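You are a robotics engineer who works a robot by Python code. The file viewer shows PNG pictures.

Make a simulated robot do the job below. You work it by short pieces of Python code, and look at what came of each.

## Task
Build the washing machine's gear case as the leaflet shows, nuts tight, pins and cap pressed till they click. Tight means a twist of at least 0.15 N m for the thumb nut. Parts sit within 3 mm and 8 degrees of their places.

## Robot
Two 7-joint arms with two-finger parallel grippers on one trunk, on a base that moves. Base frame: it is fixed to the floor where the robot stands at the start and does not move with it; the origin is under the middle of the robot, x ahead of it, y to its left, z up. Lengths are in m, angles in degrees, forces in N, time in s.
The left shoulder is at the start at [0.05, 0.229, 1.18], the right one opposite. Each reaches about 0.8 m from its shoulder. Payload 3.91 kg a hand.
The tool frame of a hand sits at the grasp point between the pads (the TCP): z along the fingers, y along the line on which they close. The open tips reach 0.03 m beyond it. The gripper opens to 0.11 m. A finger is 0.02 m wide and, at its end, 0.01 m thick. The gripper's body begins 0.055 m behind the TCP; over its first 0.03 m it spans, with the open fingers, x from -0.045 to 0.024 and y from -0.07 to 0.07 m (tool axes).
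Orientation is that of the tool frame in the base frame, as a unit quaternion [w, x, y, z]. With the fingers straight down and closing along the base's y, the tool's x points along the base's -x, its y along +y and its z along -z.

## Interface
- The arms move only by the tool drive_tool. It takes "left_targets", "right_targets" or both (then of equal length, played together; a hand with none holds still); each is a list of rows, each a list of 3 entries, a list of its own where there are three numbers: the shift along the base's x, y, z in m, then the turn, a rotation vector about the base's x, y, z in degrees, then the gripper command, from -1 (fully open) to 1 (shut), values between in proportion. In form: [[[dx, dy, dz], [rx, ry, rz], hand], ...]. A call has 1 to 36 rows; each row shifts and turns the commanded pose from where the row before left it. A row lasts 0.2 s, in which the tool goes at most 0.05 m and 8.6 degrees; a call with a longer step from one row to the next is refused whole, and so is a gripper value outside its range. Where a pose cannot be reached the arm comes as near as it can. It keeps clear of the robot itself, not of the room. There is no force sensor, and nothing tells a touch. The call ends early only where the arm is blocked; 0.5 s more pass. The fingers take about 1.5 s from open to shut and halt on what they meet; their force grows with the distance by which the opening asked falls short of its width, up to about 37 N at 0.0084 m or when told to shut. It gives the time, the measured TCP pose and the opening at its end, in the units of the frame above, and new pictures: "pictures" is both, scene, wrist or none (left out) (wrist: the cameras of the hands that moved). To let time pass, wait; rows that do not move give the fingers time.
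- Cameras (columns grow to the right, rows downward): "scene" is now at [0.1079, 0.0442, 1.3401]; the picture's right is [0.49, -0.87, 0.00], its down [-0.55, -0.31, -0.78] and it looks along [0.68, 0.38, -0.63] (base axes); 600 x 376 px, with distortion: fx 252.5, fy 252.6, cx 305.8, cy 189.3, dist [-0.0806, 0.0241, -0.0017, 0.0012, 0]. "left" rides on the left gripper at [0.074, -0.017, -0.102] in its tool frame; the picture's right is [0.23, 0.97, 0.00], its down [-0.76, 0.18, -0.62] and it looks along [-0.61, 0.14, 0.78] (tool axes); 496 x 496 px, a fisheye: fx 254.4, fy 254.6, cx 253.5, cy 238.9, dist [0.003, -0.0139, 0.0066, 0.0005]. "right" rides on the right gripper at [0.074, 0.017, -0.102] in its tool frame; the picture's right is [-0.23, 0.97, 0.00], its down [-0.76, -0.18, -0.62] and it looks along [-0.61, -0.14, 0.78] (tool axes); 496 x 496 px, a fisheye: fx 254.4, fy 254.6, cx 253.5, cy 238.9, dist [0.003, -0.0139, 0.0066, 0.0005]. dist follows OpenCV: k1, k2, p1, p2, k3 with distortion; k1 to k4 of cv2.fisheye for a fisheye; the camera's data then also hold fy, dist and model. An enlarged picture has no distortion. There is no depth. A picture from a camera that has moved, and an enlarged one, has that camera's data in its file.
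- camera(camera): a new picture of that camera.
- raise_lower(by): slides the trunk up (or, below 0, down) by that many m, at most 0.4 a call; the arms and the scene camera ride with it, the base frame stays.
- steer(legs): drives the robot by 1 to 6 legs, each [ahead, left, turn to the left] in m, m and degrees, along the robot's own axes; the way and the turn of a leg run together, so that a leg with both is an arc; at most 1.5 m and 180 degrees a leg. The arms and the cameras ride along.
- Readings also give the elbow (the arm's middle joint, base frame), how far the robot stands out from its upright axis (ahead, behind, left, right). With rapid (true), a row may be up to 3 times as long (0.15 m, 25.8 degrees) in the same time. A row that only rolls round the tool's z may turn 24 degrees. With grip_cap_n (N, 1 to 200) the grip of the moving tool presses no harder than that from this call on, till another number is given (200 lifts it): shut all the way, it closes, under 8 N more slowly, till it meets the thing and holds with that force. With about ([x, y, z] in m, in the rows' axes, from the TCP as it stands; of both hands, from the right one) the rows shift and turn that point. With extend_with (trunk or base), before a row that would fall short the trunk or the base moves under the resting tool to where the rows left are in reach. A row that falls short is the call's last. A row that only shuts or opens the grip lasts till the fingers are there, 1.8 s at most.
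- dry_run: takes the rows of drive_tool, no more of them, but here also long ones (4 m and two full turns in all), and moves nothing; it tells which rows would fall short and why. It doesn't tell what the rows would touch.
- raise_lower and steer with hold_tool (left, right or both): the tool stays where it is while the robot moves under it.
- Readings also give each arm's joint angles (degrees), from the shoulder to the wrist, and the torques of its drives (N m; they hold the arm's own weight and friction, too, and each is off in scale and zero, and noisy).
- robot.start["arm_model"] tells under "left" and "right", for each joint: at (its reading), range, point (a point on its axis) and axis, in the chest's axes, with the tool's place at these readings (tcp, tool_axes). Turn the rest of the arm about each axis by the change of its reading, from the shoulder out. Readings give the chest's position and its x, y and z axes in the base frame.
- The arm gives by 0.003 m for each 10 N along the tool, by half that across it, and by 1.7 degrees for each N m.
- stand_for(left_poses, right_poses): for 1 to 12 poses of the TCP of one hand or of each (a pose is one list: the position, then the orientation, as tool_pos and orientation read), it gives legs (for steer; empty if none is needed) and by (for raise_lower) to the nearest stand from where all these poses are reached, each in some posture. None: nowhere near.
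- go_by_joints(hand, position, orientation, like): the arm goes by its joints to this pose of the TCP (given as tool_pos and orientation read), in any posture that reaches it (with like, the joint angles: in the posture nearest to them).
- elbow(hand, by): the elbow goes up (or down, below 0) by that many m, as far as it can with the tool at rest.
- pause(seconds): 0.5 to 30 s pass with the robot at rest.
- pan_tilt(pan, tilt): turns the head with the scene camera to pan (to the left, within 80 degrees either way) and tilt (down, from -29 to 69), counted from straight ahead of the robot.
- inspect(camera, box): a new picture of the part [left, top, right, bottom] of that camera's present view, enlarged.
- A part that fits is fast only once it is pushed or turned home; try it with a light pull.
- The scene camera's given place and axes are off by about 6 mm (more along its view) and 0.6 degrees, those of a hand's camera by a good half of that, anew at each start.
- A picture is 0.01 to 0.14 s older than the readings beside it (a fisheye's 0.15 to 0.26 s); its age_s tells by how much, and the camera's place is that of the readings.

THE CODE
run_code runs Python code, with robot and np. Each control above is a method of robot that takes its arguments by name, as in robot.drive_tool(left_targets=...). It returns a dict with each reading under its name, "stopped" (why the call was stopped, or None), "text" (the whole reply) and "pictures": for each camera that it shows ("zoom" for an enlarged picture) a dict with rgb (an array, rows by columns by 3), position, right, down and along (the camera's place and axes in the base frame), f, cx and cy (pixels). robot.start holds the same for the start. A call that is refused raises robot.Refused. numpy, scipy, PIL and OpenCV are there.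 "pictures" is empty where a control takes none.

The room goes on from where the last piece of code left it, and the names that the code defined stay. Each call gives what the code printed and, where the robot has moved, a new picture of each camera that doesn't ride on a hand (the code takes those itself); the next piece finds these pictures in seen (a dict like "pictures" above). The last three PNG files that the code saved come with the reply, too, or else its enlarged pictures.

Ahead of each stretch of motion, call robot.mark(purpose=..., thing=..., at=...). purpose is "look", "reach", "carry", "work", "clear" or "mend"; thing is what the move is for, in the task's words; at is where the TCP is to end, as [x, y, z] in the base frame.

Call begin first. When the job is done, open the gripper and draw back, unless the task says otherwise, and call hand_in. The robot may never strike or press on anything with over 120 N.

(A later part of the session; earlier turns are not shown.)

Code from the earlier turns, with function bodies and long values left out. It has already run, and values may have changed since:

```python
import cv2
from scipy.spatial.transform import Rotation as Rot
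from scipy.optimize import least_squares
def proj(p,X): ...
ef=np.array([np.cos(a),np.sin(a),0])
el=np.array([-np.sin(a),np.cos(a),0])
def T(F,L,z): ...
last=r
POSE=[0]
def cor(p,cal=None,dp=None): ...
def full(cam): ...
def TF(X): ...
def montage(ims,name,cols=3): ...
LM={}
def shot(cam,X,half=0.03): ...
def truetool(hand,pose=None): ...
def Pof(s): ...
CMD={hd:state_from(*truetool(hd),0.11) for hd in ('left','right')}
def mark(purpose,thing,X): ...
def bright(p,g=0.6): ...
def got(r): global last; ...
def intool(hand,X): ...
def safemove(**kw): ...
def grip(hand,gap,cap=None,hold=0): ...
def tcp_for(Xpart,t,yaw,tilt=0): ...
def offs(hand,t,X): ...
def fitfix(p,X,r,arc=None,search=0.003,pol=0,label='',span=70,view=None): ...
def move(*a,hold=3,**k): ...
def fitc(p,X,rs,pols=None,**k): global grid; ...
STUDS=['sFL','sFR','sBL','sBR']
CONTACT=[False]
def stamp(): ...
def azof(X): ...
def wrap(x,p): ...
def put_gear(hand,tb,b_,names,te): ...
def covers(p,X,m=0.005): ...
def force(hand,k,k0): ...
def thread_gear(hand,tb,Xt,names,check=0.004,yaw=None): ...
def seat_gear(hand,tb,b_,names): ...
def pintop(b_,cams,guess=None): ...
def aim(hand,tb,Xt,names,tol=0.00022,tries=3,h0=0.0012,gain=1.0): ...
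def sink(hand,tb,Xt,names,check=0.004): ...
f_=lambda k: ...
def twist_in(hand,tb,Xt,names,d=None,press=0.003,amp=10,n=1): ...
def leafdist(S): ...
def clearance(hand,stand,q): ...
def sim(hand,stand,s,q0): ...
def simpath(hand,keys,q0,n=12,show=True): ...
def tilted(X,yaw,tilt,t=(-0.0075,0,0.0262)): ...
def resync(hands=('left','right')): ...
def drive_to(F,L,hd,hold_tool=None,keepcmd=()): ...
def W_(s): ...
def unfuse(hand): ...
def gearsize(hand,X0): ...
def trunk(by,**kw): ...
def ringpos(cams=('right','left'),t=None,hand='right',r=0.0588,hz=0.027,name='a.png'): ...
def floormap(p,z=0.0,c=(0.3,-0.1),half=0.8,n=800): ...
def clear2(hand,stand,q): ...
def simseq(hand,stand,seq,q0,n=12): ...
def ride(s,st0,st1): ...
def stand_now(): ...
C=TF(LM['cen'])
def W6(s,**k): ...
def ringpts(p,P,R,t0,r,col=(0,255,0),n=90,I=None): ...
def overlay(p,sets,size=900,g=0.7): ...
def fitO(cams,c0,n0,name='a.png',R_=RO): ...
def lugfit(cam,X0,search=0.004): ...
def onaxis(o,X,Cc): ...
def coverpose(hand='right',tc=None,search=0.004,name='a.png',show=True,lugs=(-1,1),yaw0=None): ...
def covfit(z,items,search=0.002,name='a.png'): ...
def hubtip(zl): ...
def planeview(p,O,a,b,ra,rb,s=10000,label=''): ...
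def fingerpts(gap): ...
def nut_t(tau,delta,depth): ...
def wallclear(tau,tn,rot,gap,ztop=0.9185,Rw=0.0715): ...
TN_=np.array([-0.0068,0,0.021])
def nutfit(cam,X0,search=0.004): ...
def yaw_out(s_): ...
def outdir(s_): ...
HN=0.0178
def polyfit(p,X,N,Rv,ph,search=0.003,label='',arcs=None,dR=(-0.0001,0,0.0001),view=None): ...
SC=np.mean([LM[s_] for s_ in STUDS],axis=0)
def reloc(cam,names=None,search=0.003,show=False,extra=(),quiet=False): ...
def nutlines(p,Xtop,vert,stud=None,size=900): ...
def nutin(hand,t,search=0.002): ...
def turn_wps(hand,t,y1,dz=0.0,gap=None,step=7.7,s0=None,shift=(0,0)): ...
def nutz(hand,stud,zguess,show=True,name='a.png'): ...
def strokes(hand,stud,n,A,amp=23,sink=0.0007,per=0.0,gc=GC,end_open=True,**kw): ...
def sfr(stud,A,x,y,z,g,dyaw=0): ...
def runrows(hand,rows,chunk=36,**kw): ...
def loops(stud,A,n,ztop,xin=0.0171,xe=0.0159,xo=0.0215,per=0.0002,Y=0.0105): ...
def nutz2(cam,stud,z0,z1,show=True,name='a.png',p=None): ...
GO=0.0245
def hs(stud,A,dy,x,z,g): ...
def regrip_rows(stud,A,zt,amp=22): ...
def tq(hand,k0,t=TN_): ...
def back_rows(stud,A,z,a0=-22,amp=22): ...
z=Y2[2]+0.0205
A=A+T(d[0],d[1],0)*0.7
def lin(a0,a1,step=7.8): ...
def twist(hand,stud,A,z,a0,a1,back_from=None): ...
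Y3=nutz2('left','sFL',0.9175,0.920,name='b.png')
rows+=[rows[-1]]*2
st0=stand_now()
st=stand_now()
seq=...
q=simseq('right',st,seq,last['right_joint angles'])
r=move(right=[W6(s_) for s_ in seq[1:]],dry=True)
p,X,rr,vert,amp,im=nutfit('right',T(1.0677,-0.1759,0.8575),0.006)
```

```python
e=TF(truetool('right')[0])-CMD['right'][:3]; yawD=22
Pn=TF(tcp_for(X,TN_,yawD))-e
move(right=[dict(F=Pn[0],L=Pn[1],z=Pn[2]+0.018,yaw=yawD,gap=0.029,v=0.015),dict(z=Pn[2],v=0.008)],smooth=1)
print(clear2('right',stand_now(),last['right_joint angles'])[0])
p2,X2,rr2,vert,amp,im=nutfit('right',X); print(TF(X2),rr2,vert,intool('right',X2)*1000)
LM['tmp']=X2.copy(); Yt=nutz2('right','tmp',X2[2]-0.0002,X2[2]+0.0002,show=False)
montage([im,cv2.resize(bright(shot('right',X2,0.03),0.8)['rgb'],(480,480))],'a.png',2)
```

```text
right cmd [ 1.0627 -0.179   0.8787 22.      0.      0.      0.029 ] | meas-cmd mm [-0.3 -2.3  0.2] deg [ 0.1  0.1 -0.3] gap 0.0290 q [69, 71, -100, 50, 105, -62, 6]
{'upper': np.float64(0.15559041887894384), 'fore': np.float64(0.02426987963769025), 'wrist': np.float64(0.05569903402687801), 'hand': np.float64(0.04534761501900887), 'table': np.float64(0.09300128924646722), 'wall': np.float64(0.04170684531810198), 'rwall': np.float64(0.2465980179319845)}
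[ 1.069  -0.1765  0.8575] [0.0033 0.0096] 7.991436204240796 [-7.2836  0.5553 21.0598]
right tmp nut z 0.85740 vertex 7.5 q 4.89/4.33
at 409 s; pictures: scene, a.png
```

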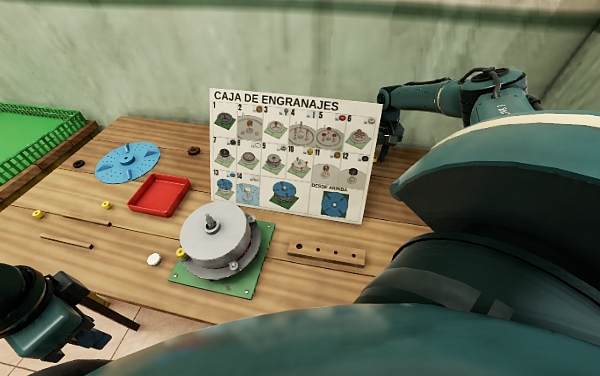

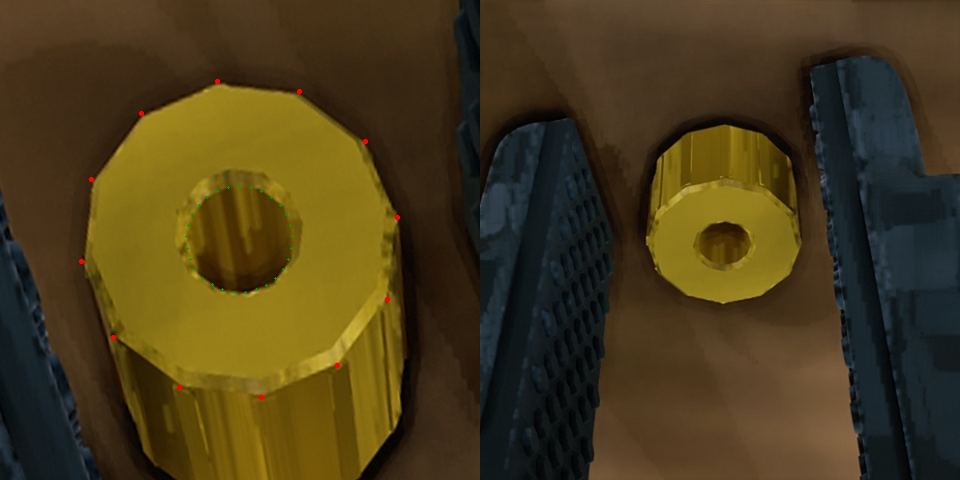

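```python
grip('right',0,20,hold=1)
tn,ov=nutin('right',np.array([-0.0073,0,0.02106]),0.002)
s_='sBR'; y0=yaw_out(s_); Xhov=LM[s_]+outdir(s_)*0.002+[0,0,HN+0.0035]; Ph=TF(tcp_for(Xhov,tn,y0)); Pp=TF(tcp_for(Xhov+outdir(s_)*0.025,tn,y0))
mark('carry','thumb nut',T(*Ph)-[0,0,0.02])
seq2=[CMD['right'][:6],[1.062,-0.182,0.895,22,0,0],[1.055,-0.22,0.93,25,0,0],[0.99,-0.275,0.97,30,0,0],[0.85,-0.26,1.03,55,0,0],[0.755,-0.06,1.02,108,0,0],[Pp[0],Pp[1],Ph[2]+0.006,y0,0,0],[Ph[0],Ph[1],Ph[2],y0,0,0]]
simseq('right',stand_now(),seq2,last['right_joint angles'])
safemove(right=[W6(seq2[1],v=0.012),W6(seq2[2],v=0.03),W6(seq2[3]),W6(seq2[4]),W6(seq2[5]),W6(seq2[6],v=0.035),W6(seq2[7],v=0.012)])
reloc('right'); reloc('scene'); tn,ov=nutin('right',tn); tb=tn+[0,0,HN]; d=offs('right',tb,LM[s_]); k0=POSE[0]
def nutview(hand,s_,t,others=('scene',)):
    P,R=truetool(hand); Xn=P+R@t; ims=[nutlines(shot(c_,Xn-[0,0,0.012],0.03),Xn,(CMD[hand][3]+15)%30,s_,800) for c_ in (hand,)+tuple(others)]; montage(ims,'a.png',2)
nutview('right',s_,tn)
```

```text
right gap 0.0179 
nut in tool [-7.31 -0.18 21.06] [0.0033]
[ 1.062 -0.182  0.895 22.     0.     0.   ] [  71.   74. -100.   54.  103.  -64.    7.] err 0.0001 elb [ 0.81 -0.3   1.21] {'upper': 0.156, 'fore': 0.024, 'wrist': 0.051, 'hand': 0.041, 'table': 0.095, 'wall': 0.043, 'rwall': 0.237}
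[ 1.055 -0.22   0.93  25.     0.     0.   ] [ 75.  82. -99.  61. 100. -68.   4.] err 0.0001 elb [ 0.8  -0.34  1.23] {'upper': 0.166, 'fore': 0.031, 'wrist': 0.051, 'hand': 0.044, 'table': 0.113, 'wall': 0.044, 'rwall': 0.198}
[ 0.99  -0.275  0.97  30.     0.     0.   ] [ 78. 101. -97.  84.  95. -72.   4.] err 0.0002 elb [ 0.74 -0.42  1.25] {'upper': 0.198, 'fore': 0.066, 'wrist': 0.06, 'hand': 0.062, 'table': 0.149, 'wall': 0.054, 'rwall': 0.118}
[ 0.85 -0.26  1.03 55.    0.    0.  ] [ 78. 122. -89. 121.  91. -79.  -4.] err 0.0002 elb [ 0.65 -0.48  1.28] {'upper': 0.248, 'fore': 0.095, 'wrist': 0.071, 'hand': 0.045, 'table': 0.19, 'wall': 0.123, 'rwall': 0.057}
[  0.755  -0.06    1.02  108.      0.      0.   ] [ 78.  87. -86. 135.  84. -85.  -8.] err 0.0000 elb [ 0.79 -0.36  1.24] {'upper': 0.206, 'fore': 0.073, 'wrist': 0.041, 'hand': 0.047, 'table': 0.235, 'wall': 0.254, 'rwall': 0.061}
[  0.753   0.097   0.965 133.962   0.      0.   ] [ 76.  54. -89. 110.  78. -83. -25.] err 0.0000 elb [ 0.83 -0.19  1.2 ] {'upper': 0.079, 'fore': 0.06, 'wrist': 0.056, 'hand': 0.059, 'table': 0.18, 'wall': 0.312, 'rwall': 0.193}
[  0.736   0.115   0.959 133.962   0.      0.   ] [ 75.  49. -90. 109.  77. -83. -22.] err 0.0000 elb [ 0.83 -0.17  1.19] {'upper': 0.063, 'fore': 0.059, 'wrist': 0.089, 'hand': 0.064, 'table': 0.174, 'wall': 0.314, 'rwall': 0.346}
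28 rows: every row is in reach
right cmd [  0.7355   0.1148   0.9594 133.9624   0.       0.       0.    ] | meas-cmd mm [ 0.2  0.8 -1.4] deg [-0.1  0.4 -0.4] gap 0.0177 q [76, 50, -90, 109, 78, -82, -22]
right [('kFR', 0.04), ('kBL', 0.04), ('kBR', 0.04)] dp [-0.5  0.1 -0.8] [ 0.12 -0.05  0.03]
scene [('kFL', 0.01), ('kFR', 0.02), ('kBR', 0.01), ('sFR', 0.03)] dp [0.2 0.1 0.2] [0.   0.04 0.  ]
nut in tool [-7.68 -0.21 21.06] [0.0033]
target - part (F,L,z) mm [-0.8   0.74 -2.19] | true-cmd [-0.4   0.17 -1.34] tilt [ 0.19 -0.32]
at 416 s; pictures: scene, a.png
```

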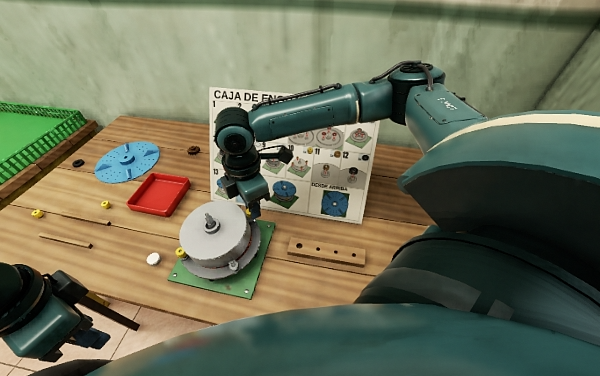

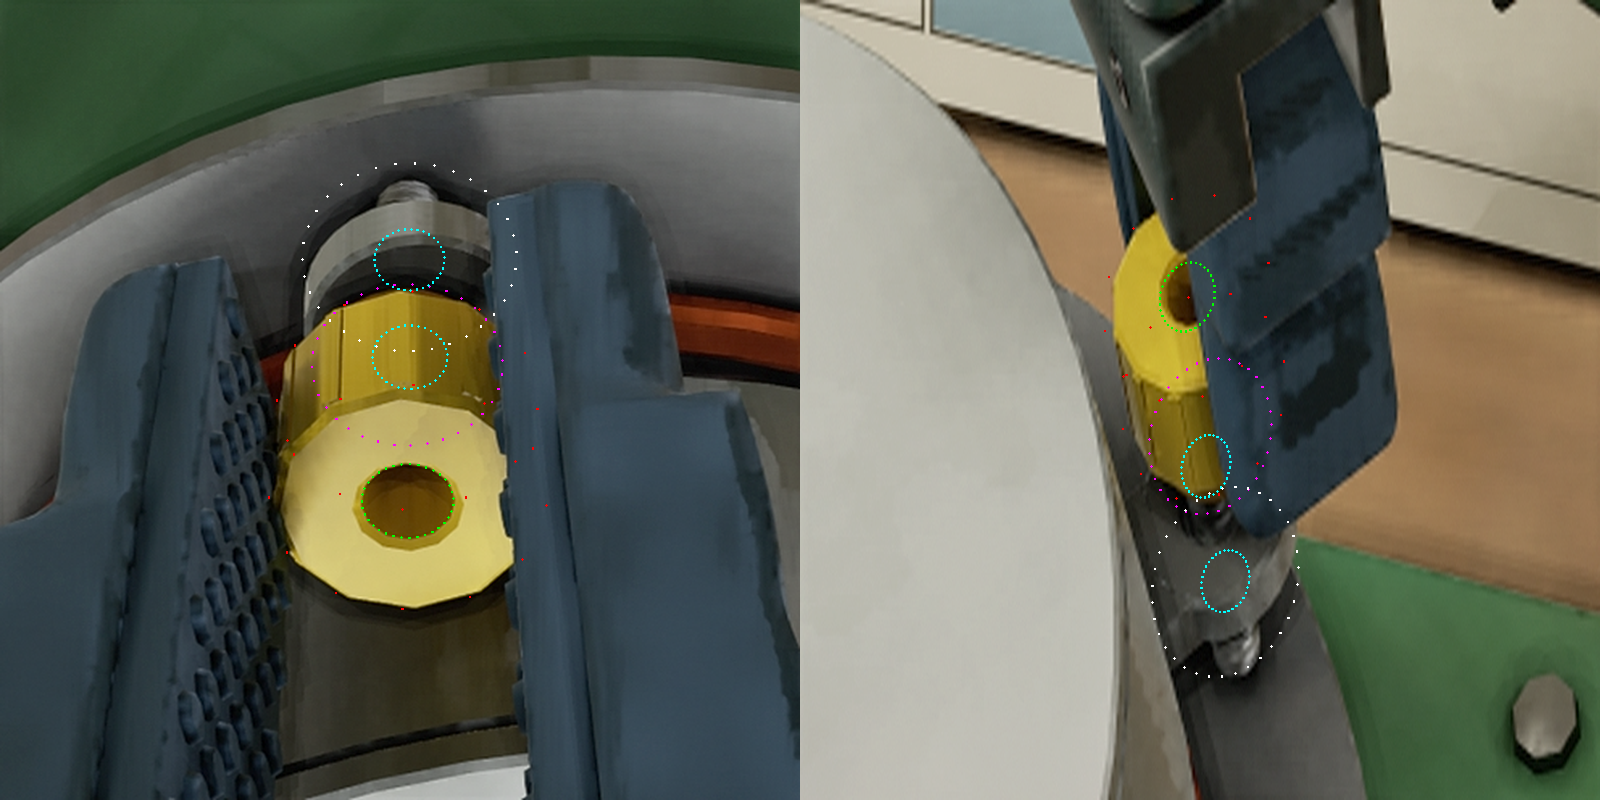

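```python
reloc('left')
ps=shot('scene',T(C[0],C[1],0.92),0.11); pl=shot('left',T(C[0],C[1],0.92),0.11)
montage([cv2.resize(bright(p_,0.8)['rgb'],(950,950)) for p_ in (ps,pl)],'a.png',2)
montage([cv2.resize(bright(shot('scene',LM[s]-[0,0,0.01],0.025),0.7)['rgb'],(660,660)) for s in ('sFL','sFR','sBR')],'b.png',3)
```

```text
left [('kFL', 0.0)] dp [-0.1  0.  -0.1] [-0.    0.01  0.  ]
at 416 s; pictures: a.png, b.png
```

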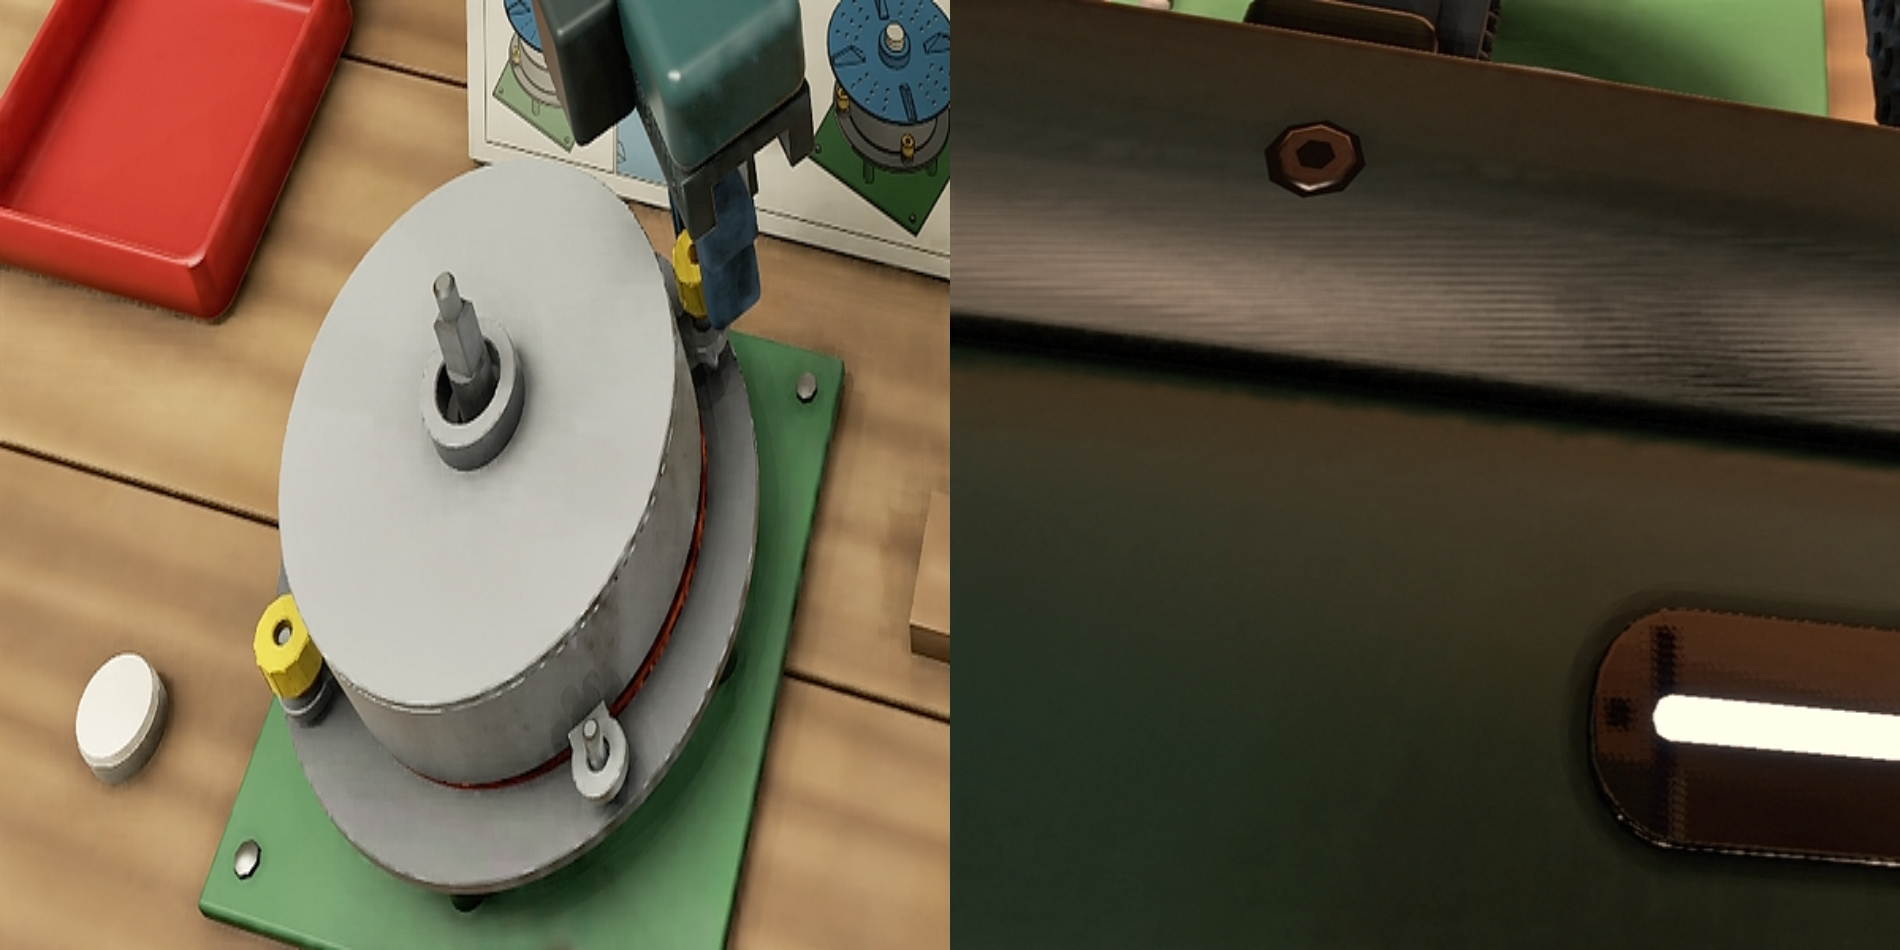

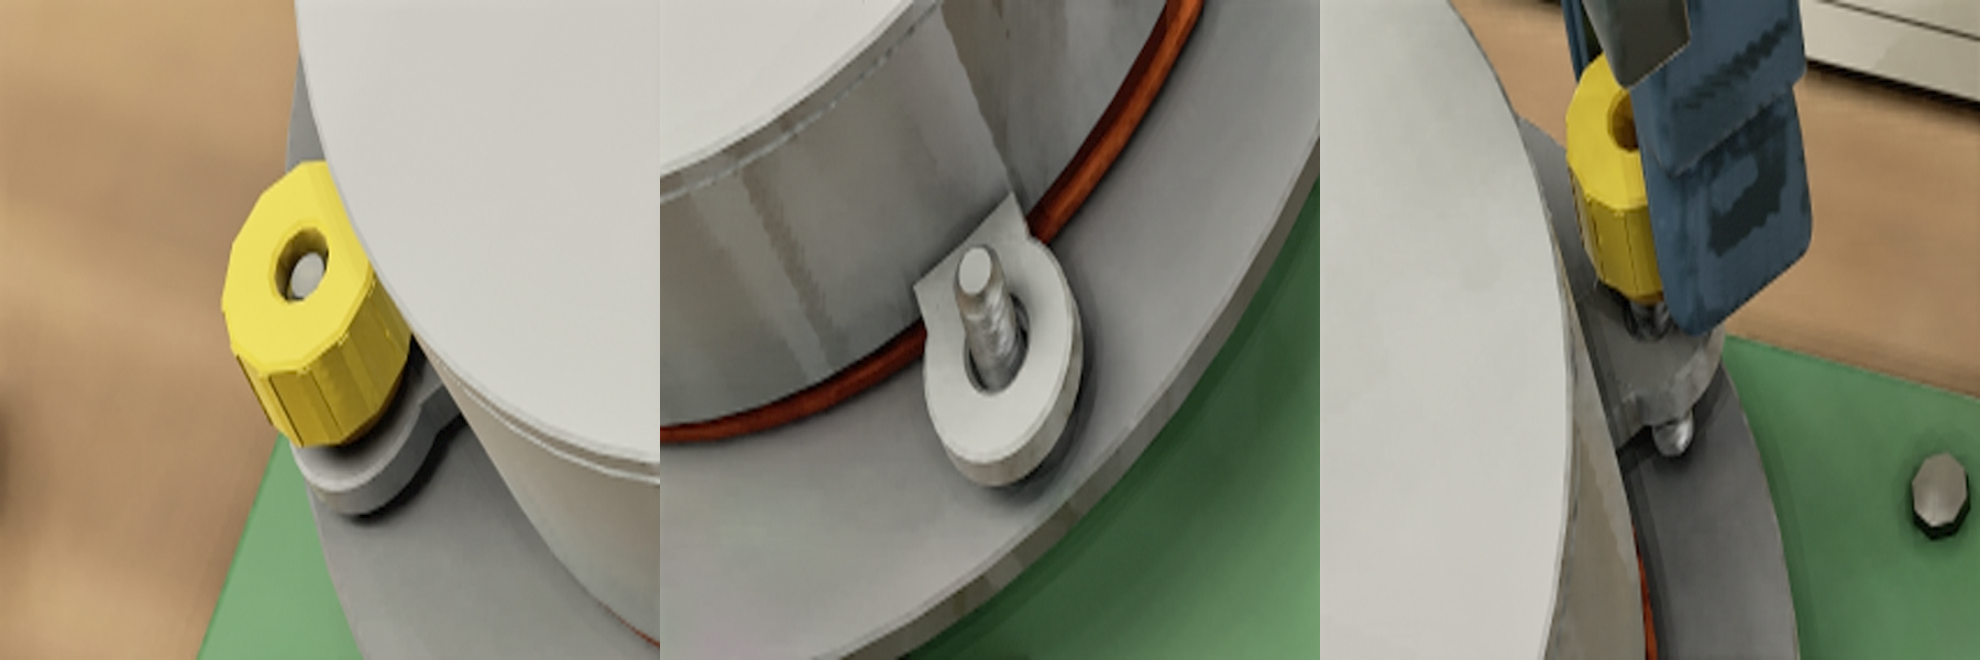

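```python
def edgefit(pics,model,x0,sig,iters=4,win=0.002,name='a.png',size=950):
    """model(x) -> list of (picture index, points, tangents); snaps them to the strongest edge nearby"""
    G=[]
    for p in pics:
        g=cv2.GaussianBlur(p['rgb'].astype(np.float32),(0,0),1.2); G.append((cv2.Sobel(g,-1,1,0)/8,cv2.Sobel(g,-1,0,1)/8))
    x=np.array(x0,float)
    for it in range(iters):
        obs=[]; w_=win*(0.5**it) if it<3 else 0.0003
        for k,(i,Pp,Tt) in enumerate(model(x)):
            q=cor(pics[i]); v=Pp-q['position']; W=np.cross(v,Tt); W/=np.linalg.norm(W,axis=1)[:,None]; s=np.linspace(-w_,w_,41)
            uv=proj(q,(Pp[:,None]+s[None,:,None]*W[:,None]).reshape(-1,3)).reshape(len(Pp),41,2).astype(np.float32); n=uv[:,-1]-uv[:,0]; n/=np.linalg.norm(n,axis=1)[:,None]
            a=np.linalg.norm(cv2.remap(G[i][0],uv[...,0],uv[...,1],1)*n[:,0,None,None]+cv2.remap(G[i][1],uv[...,0],uv[...,1],1)*n[:,1,None,None],axis=-1); m=a.argmax(1); ok=(m>0)&(m<40)&(a.max(1)>1.5)
            obs.append((ok,Pp+s[m][:,None]*W,W))
        f=lambda y:np.concatenate([((Pp-o[1])*o[2]).sum(1)[o[0]]/0.0002 for (i,Pp,Tt),o in zip(model(y),obs)]+[(y-x0)/sig])
        x=least_squares(f,x,loss='cauchy',x_scale=sig).x
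    e=f(x)[:-len(x)]*0.2; print('edges',len(e),'median mm %.3f'%np.median(np.abs(e)))
    if name: montage([overlay(p,[(proj(cor(p),Pp),(255,0,255)) for j,Pp,Tt in model(x) if j==i],size,0.8) for i,p in enumerate(pics)],name,len(pics))
    return x
def circ3(c,r,a0=0,a1=360,n=None):
    a=np.radians(np.linspace(a0,a1,n or int(abs(a1-a0)/5),endpoint=False)); return np.array(c)+r*(np.outer(np.cos(a),ef)+np.outer(np.sin(a),el)),np.outer(-np.sin(a),ef)+np.outer(np.cos(a),el)
def covmodel(parts):
    c0=np.r_[SC[:2],0.9005]
    def model(x):
        Rr=Rot.from_rotvec(x[3:6]).as_matrix(); out=[]
        for i,c,r,a0,a1 in parts:
            Pp,Tt=circ3(c,r,a0,a1); out.append((i,c0+x[:3]+Pp@Rr.T,Tt@Rr.T))
        return out
    return model
lug=lambda s,dz=0:np.r_[(LM[s]-SC)[:2],dz]
psn=shot('scene',T(C[0],C[1],0.925),0.10)
ax=np.cross([0,0,1],outdir('sFL')); th0=np.radians(2.6); x0=np.r_[0,0,0.0033,ax*th0]
parts=[(0,[0,0,0.0365],0.0715,-50,120),(0,[0,0,0.0497],0.0118,100,330),(0,lug('sFR'),0.009,110,330),(0,lug('sFR'),0.0042,140,330)]
x=edgefit([psn],covmodel(parts),x0,np.array([.001,.001,.003,.03,.03,.005]))
Rr=Rot.from_rotvec(x[3:]).as_matrix(); print(TF(x[:3])*1000,np.degrees(TF(x[3:])))
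for s in STUDS: print(s,(TF(x[:3]+Rr@lug(s)-lug(s))*1000).round(2))
p=shot('scene',LM['tipR'],0.012); X,rr,ov=fitc(p,LM['tipR'],[0.0024],[0],search=0.005); print('tip',(TF(X)-C)*1000)
nutz2('scene','sFL',0.917,0.921,name='b.png')
```

```text
edges 117 median mm 0.124
[-0.9041 -1.0603  7.5453] [-2.7999 -3.7138 -0.2257]
sFL [-0.46 -1.    0.98]
sFR [-1.09 -0.85  6.49]
sBL [-0.71 -1.27  8.61]
sBR [-1.35 -1.12 14.11]
tip [-1.9843  1.1462 94.6422]
scene sFL nut z 0.91885 vertex 1.5 q 5.61/2.49
at 416 s; pictures: a.png, b.png
```

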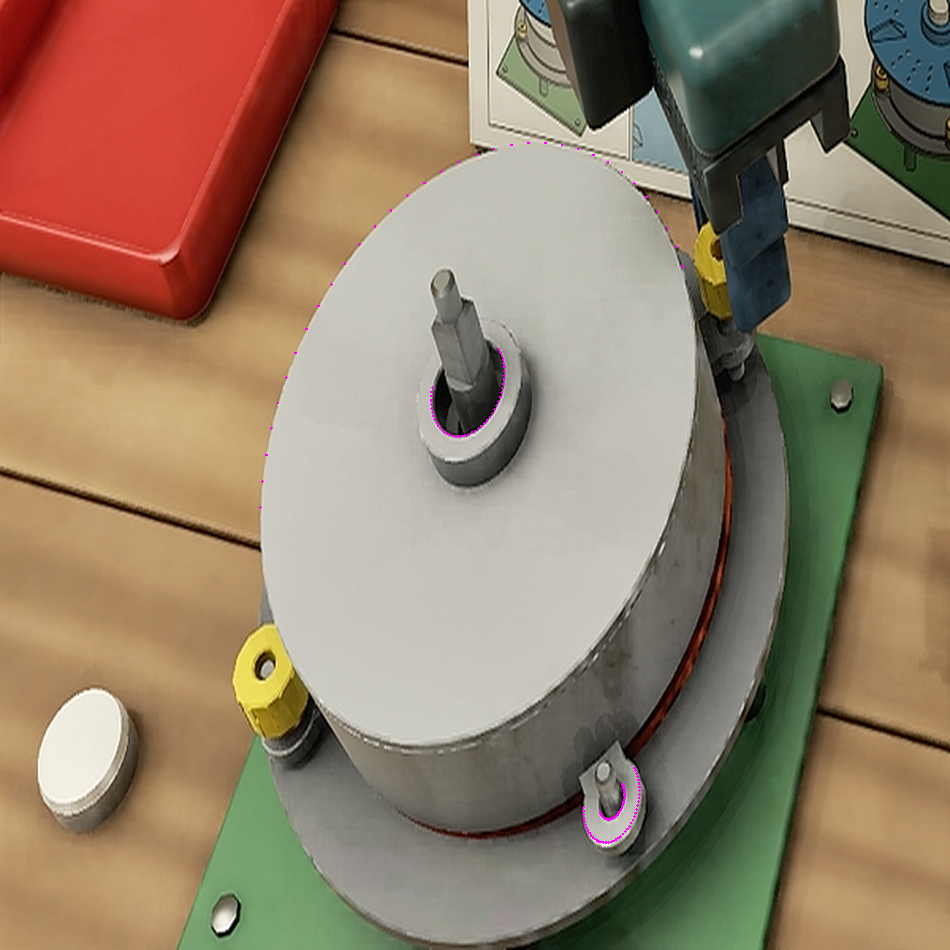

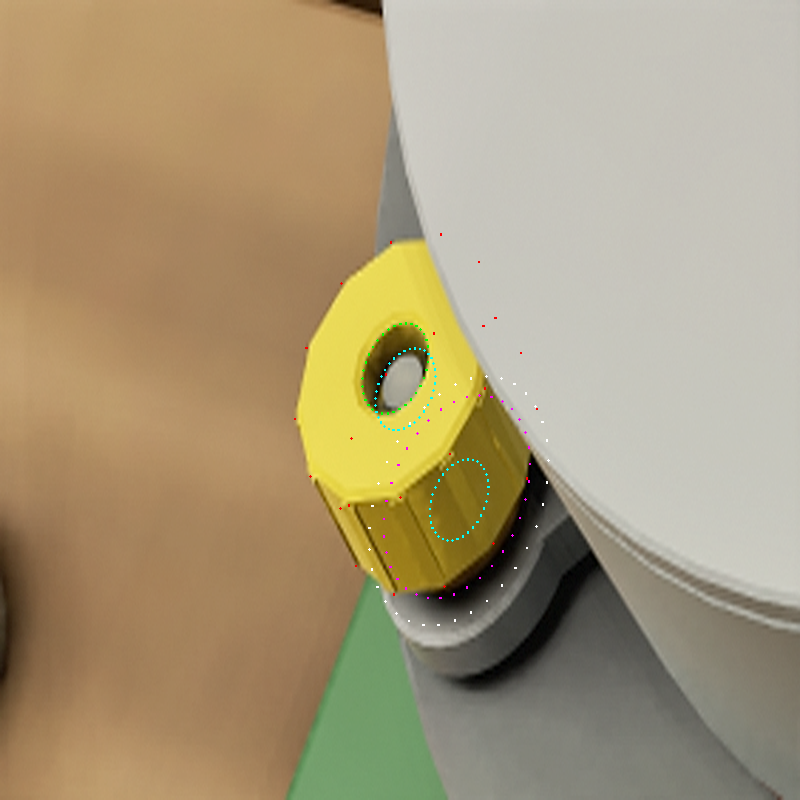

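```python
def aim_nut(hand,s_,tb,tol=0.0004):
    for i in range(4):
        d=offs(hand,tb,LM[s_])
        if np.hypot(d[0],d[1])<tol or i==3: return d
        move(**{hand:[dict(dF=d[0],dL=d[1],dz=min(0,d[2]+0.0012),rows=1)]},smooth=0,quiet=True); reloc(hand,quiet=True)
d=aim_nut('right',s_,tb)
CONTACT[0]=True
move(right=[dict(dF=d[0]*0.5,dL=d[1]*0.5,dz=d[2]-0.003,v=0.0015),dict(dz=-0.004,v=0.002)],smooth=1); CONTACT[0]=False
reloc('right',quiet=True); d=offs('right',tb,LM[s_]); print(force('right',POSE[0],k0)[0]); nutin('right',tn); reloc('scene',quiet=True); nutview('right',s_,tn)
```

```text
target - part (F,L,z) mm [-0.8   0.74 -2.19] | true-cmd [-0.4   0.17 -1.34] tilt [ 0.19 -0.32]
target - part (F,L,z) mm [ 0.16  1.37 -0.72] | true-cmd [-0.56 -0.91 -1.78] tilt [-0.11 -0.01]
target - part (F,L,z) mm [ 0.24 -0.2  -0.77] | true-cmd [-0.8  -0.74 -1.73] tilt [-0.07 -0.04]
right cmd [  0.735    0.1168   0.9506 133.9624   0.       0.       0.    ] | meas-cmd mm [ 1.2 -0.7  0.1] deg [-0.1 -0.1 -0.1] gap 0.0177 q [75, 49, -91, 108, 77, -82, -22]
target - part (F,L,z) mm [-0.23 -0.07  5.49] | true-cmd [-0.5  -0.8  -0.22] tilt [-0.1  -0.12]
[ 0.0995  0.4527 -4.1146]
nut in tool [-7.68 -0.2  21.06] [0.0033]
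at 420 s; pictures: scene, a.png
```

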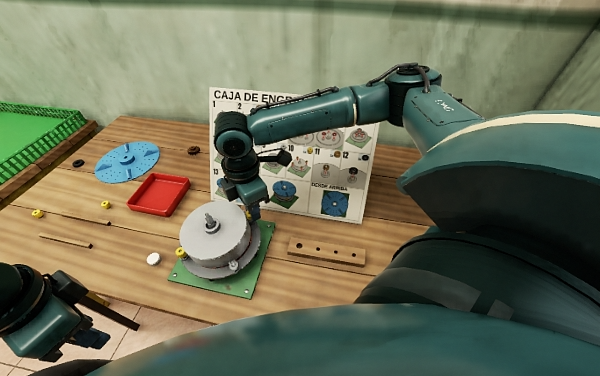

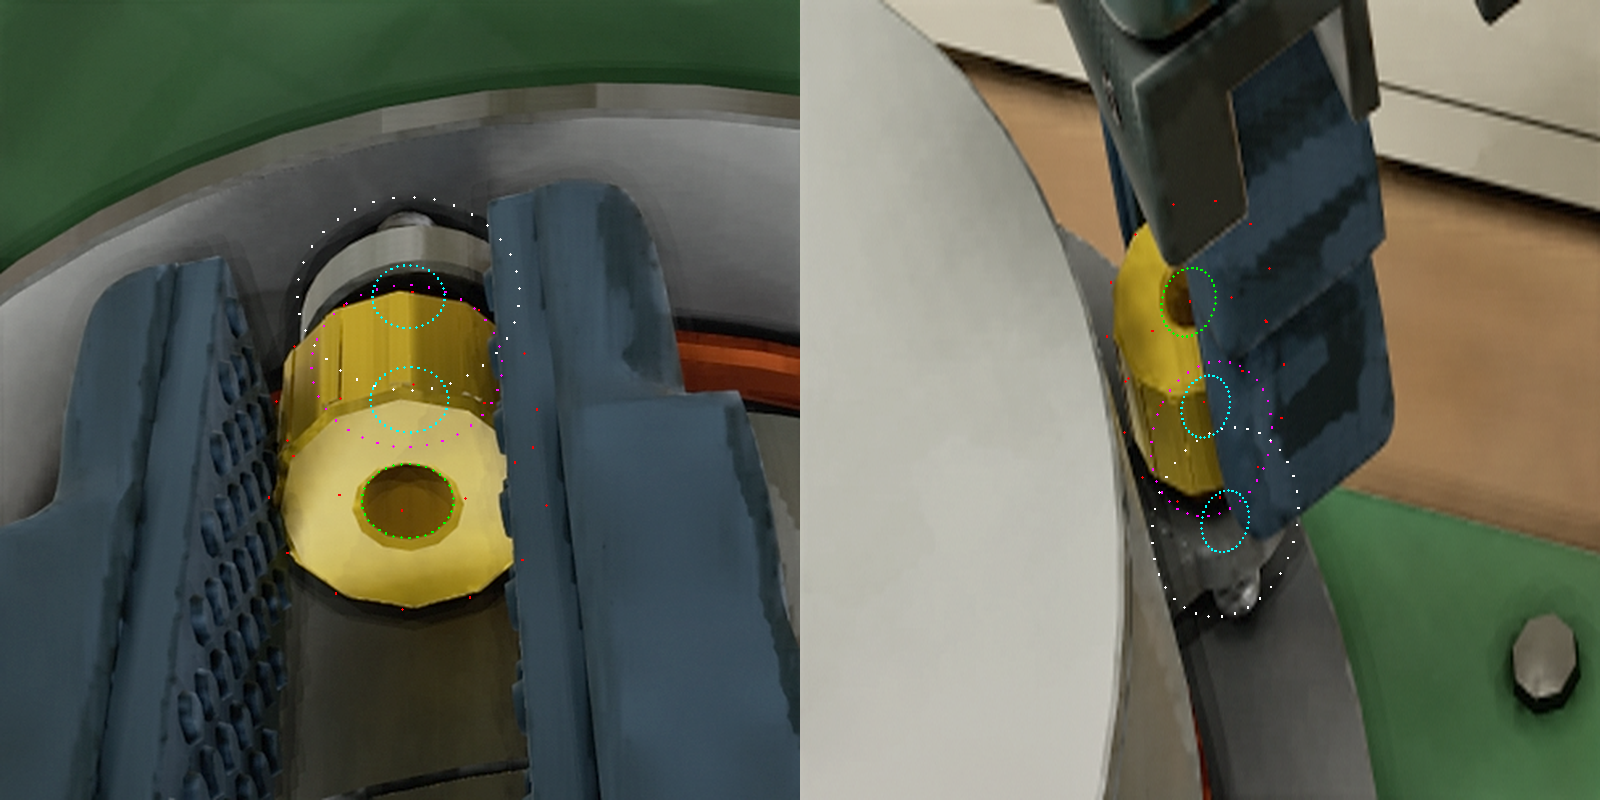

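```python
CONTACT[0]=True
move(right=[dict(dz=-0.0025,v=0.0012)],smooth=1); CONTACT[0]=False
reloc('right',quiet=True); d=offs('right',tb,LM[s_]); print(force('right',POSE[0],k0)[0]); nutin('right',tn); reloc('scene',quiet=True); nutview('right',s_,tn)
```

```text
right cmd [  0.735    0.1168   0.9481 133.9624   0.       0.       0.    ] | meas-cmd mm [-1.3 -1.3  1.9] deg [ 0.1  0.2 -0.2] gap 0.0177 q [75, 49, -91, 108, 77, -82, -22]
target - part (F,L,z) mm [-0.23 -0.02  6.26] | true-cmd [-0.47 -0.99  1.48] tilt [ 0.09 -0.23]
[ 0.5707 -1.448  -7.34  ]
nut in tool [-7.68 -0.21 21.06] [0.0033]
at 421 s; pictures: scene, a.png
```

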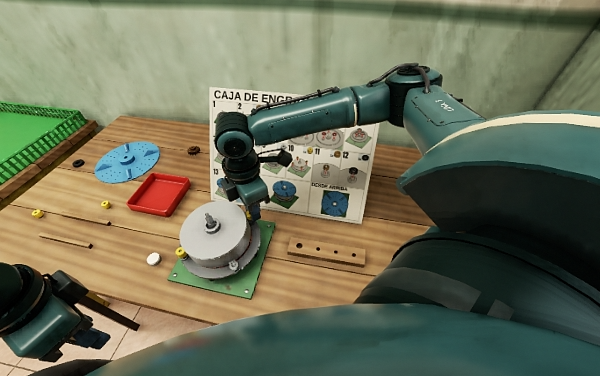

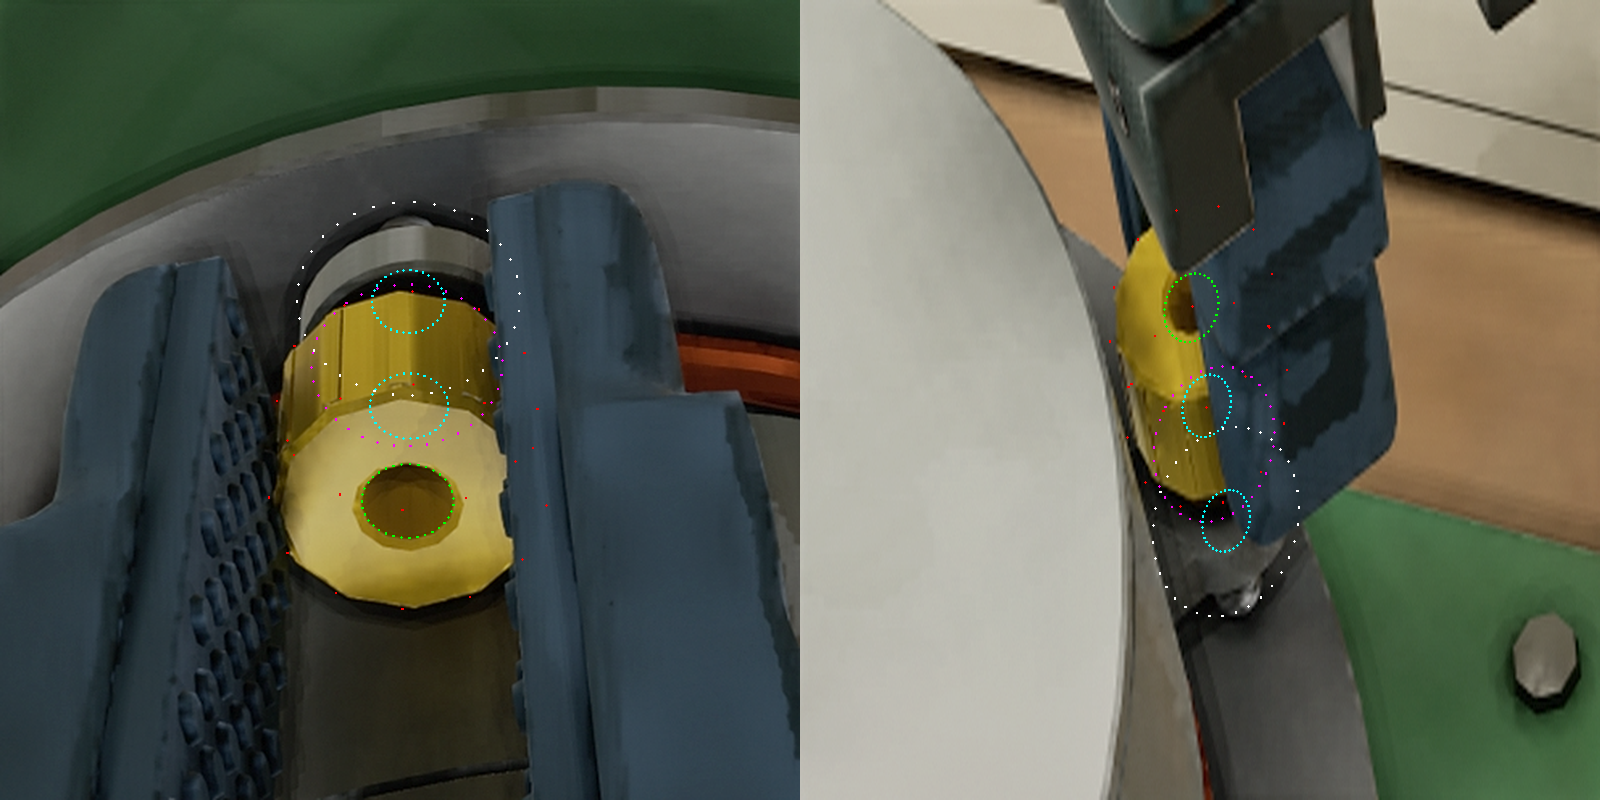

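```python
mark('mend','thumb nut',T(*sfr('sFL',LM['sFL'],0.0068,0,0.9395,0)[:3]))
AL=np.r_[LM['sFL'][:2],0.9188]; zL=0.9188+0.0205
sA=hs('sFL',AL,-10,0.03,zL+0.035,0.03); sB=hs('sFL',AL,-12,0.016,zL+0.004,0.03)
simseq('left',stand_now(),[CMD['left'][:6],sA[:6],sB[:6]],last['left_joint angles'])
CONTACT[0]=True
safemove(left=[W6(sA,gap=0.03,v=0.03),W6(sB,v=0.015)],right=[dict(dz=0.003,rows=2)],grip_cap_n=200) if False else None
r=move(left=[W6(sA,gap=0.03,v=0.03),W6(sB,v=0.015)],right=[dict(dz=0.003,rows=2)],dry=True)
move(left=[W6(sA,gap=0.03,v=0.03),W6(sB,v=0.015)],right=[dict(dz=0.003,rows=2)]); CONTACT[0]=False
reloc('left'); Y2=nutz2('left','sFL',0.9175,0.920); d=offs('left',np.array([-0.016,0,0.0245]),Y2); reloc('right',quiet=True); offs('right',tb,LM['sBR']); print(force('right',POSE[0],k0)[0])
```

```text
[  0.599   0.265   0.974 -56.112   0.      0.   ] [ 78.  13. -88.  85.  78. -88. -35.] err 0.0000 elb [0.31 0.35 1.18] {'upper': 0.468, 'fore': 0.193, 'wrist': 0.176, 'hand': 0.151, 'table': 0.189, 'wall': 0.496, 'rwall': 0.791}
[  0.607   0.253   0.943 -58.112   0.      0.   ] [ 75.  10. -90.  82.  76. -85. -37.] err 0.0000 elb [0.32 0.34 1.16] {'upper': 0.456, 'fore': 0.18, 'wrist': 0.163, 'hand': 0.138, 'table': 0.158, 'wall': 0.488, 'rwall': 0.783}
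13 rows: every row is in reach
left cmd [  0.607    0.2533   0.9433 -58.1124   0.       0.       0.03  ] | meas-cmd mm [-1.1 -0.7 -0.3] deg [0.  0.  0.3] gap 0.0301 q [74, 9, -90, 81, 75, -85, -37]
right cmd [  0.735    0.1168   0.9511 133.9624   0.       0.       0.    ] | meas-cmd mm [-0.7 -1.6  0.4] deg [-0.   0.  -0.1] gap 0.0177 q [75, 49, -91, 108, 76, -81, -22]
left [('kFL', 0.02), ('kFR', 0.02), ('kBL', 0.01)] dp [ 0.4 -0.8 -1. ] [ 0.02  0.01 -0.07]
left sFL nut z 0.91855 vertex 28.5 q 5.24/2.90
target - part (F,L,z) mm [-0.15  1.53  1.64] | true-cmd [ 0.1  -1.58 -1.87] tilt [-0.05  0.27]
target - part (F,L,z) mm [-0.    0.16  5.09] | true-cmd [-0.69 -1.11 -0.33] tilt [ 0.03 -0.17]
[-1.5344 -1.4591 -3.4073]
at 424 s; pictures: scene, a.png
```

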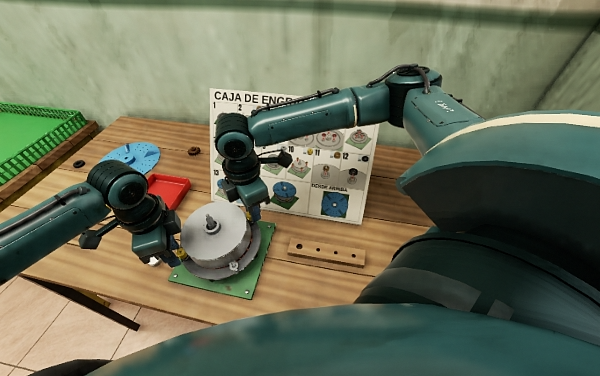

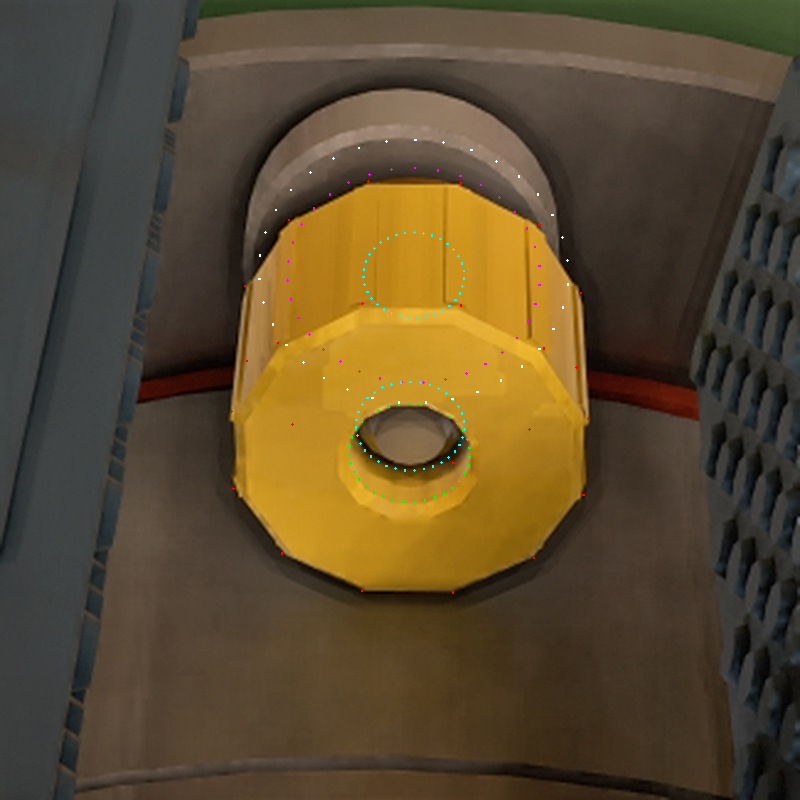

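```python
AL=AL+T(d[0],d[1],0); zL=0.9187+0.0195+0.0018
move(right=[dict(dz=0.002,rows=1)],left=[W6(hs('sFL',AL,-12,0.0068,zL,GO),gap=GO,v=0.005)],smooth=0,quiet=True)
kopen=POSE[0]; reloc('left',quiet=True); Y2=nutz2('left','sFL',0.9175,0.920,show=False); d=offs('left',np.array([-0.0066,0,0.0195]),Y2); print(force('right',POSE[0],k0)[0])
AL=AL+0.7*T(d[0],d[1],0)
def turn1(hand,stud,A,z,a0,a1,back_from=None,name='a.png'):
    rows=[]
    if back_from is not None: rows+=[hs(stud,A,back_from,0.0068,z,GO)]+[hs(stud,A,a,0.0068,z,GO) for a in lin(back_from,a0,8.4)]; rows+=[rows[-1]]
    else: rows+=[hs(stud,A,a0,0.0068,z,GO)]
    rows+=[hs(stud,A,a0,0.0068,z,0.009)]+[hs(stud,A,a,0.0068,z,0.009) for a in lin(a0,a1,8.4)]; rows+=[rows[-1]]*2; runrows(hand,rows,grip_cap_n=200)
    reloc(hand,quiet=True); Y=nutz2(hand,stud,0.9175,0.9205,name=name); print((intool(hand,Y)*1000).round(2),'tq7 %.2f'%last[hand+'_joint torques'][6]); return Y
Y3=turn1('left','sFL',AL,zL,-12,8)
```

```text
left sFL nut z 0.91875 vertex 0.0 q 5.29/3.12
target - part (F,L,z) mm [ 0.03 -1.11  0.23] | true-cmd [ 0.18 -0.64 -1.97] tilt [-0.08  0.23]
[-0.7112 -2.6493  0.4647]
t 426.8 gap 0.0178
left sFL nut z 0.91860 vertex 21.0 q 4.03/2.18
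[-7.5  -0.12 19.24] tq7 0.06
at 427 s; pictures: scene, a.png
```

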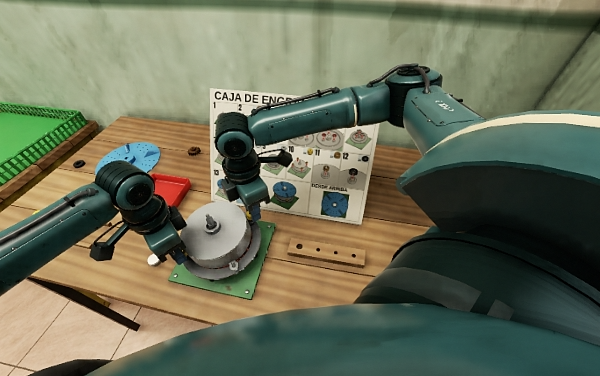

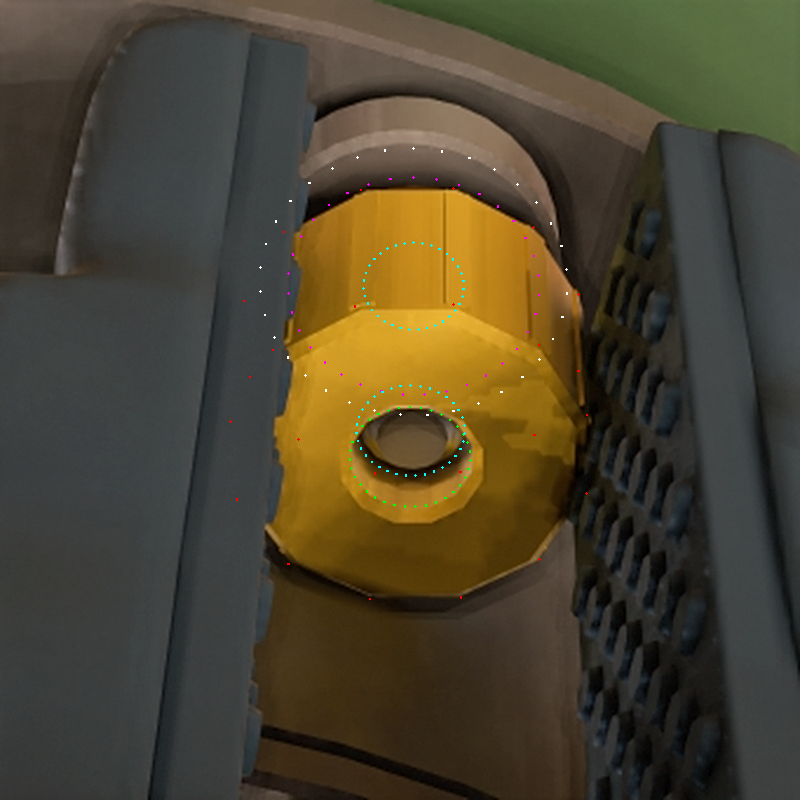

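```python
def lugz(cam,s,z0,z1):
    """height of a lug's top, from its outer edge (the lug taken as centred on its stud within a millimetre)"""
    X0=np.r_[LM[s][:2],(z0+z1)/2]; p=shot(cam,X0,0.022); best=[]
    X,ov=fitfix(p,X0,0.009,arc=[(azof(LM[s])-100,azof(LM[s])+100)],search=0.005); Y,t=onaxis(cor(p)['position'],X,X0); print(s,'lug z %.4f'%Y[2],((TF(Y)-TF(X0))[:2]*1000).round(2)); return Y,ov
def covtilt(xg,show='b.png',far=(-50,120)):
    reloc('scene',quiet=True); psn=shot('scene',T(C[0],C[1],0.925),0.10)
    parts=[(0,[0,0,0.0365],0.0715,*far),(0,[0,0,0.0497],0.0118,100,330),(0,lug('sFR'),0.009,110,330),(0,lug('sFR'),0.0042,140,330)]
    x=edgefit([psn],covmodel(parts),xg,np.array([.0005,.0005,.003,.03,.03,.005]),win=0.003,name=show); Rr=Rot.from_rotvec(x[3:]).as_matrix(); print((TF(x[:3])*1000).round(2),np.degrees(TF(x[3:])).round(2),{s:round(float((x[:3]+Rr@lug(s)-lug(s))[2]*1000),1) for s in STUDS}); return x
Y3=turn1('left','sFL',AL,zL,-14,16,back_from=8)
Y3=turn1('left','sFL',AL,zL,-14,16,back_from=16)
x=covtilt(x0*0.6)
```

```text
t 430.0 gap 0.0171
left sFL nut z 0.91895 vertex 6.0 q 3.74/2.03
[-7.32  0.12 20.21] tq7 0.08
t 433.4 gap 0.0179
left sFL nut z 0.91905 vertex 6.0 q 3.75/2.06
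[-6.53  0.04 20.85] tq7 0.07
edges 117 median mm 0.081
[-0.95 -1.06  5.71] [-1.73 -2.01 -0.24] {'sFL': 1.9, 'sFR': 5.3, 'sBL': 6.1, 'sBR': 9.5}
at 433 s; pictures: scene, a.png, b.png
```

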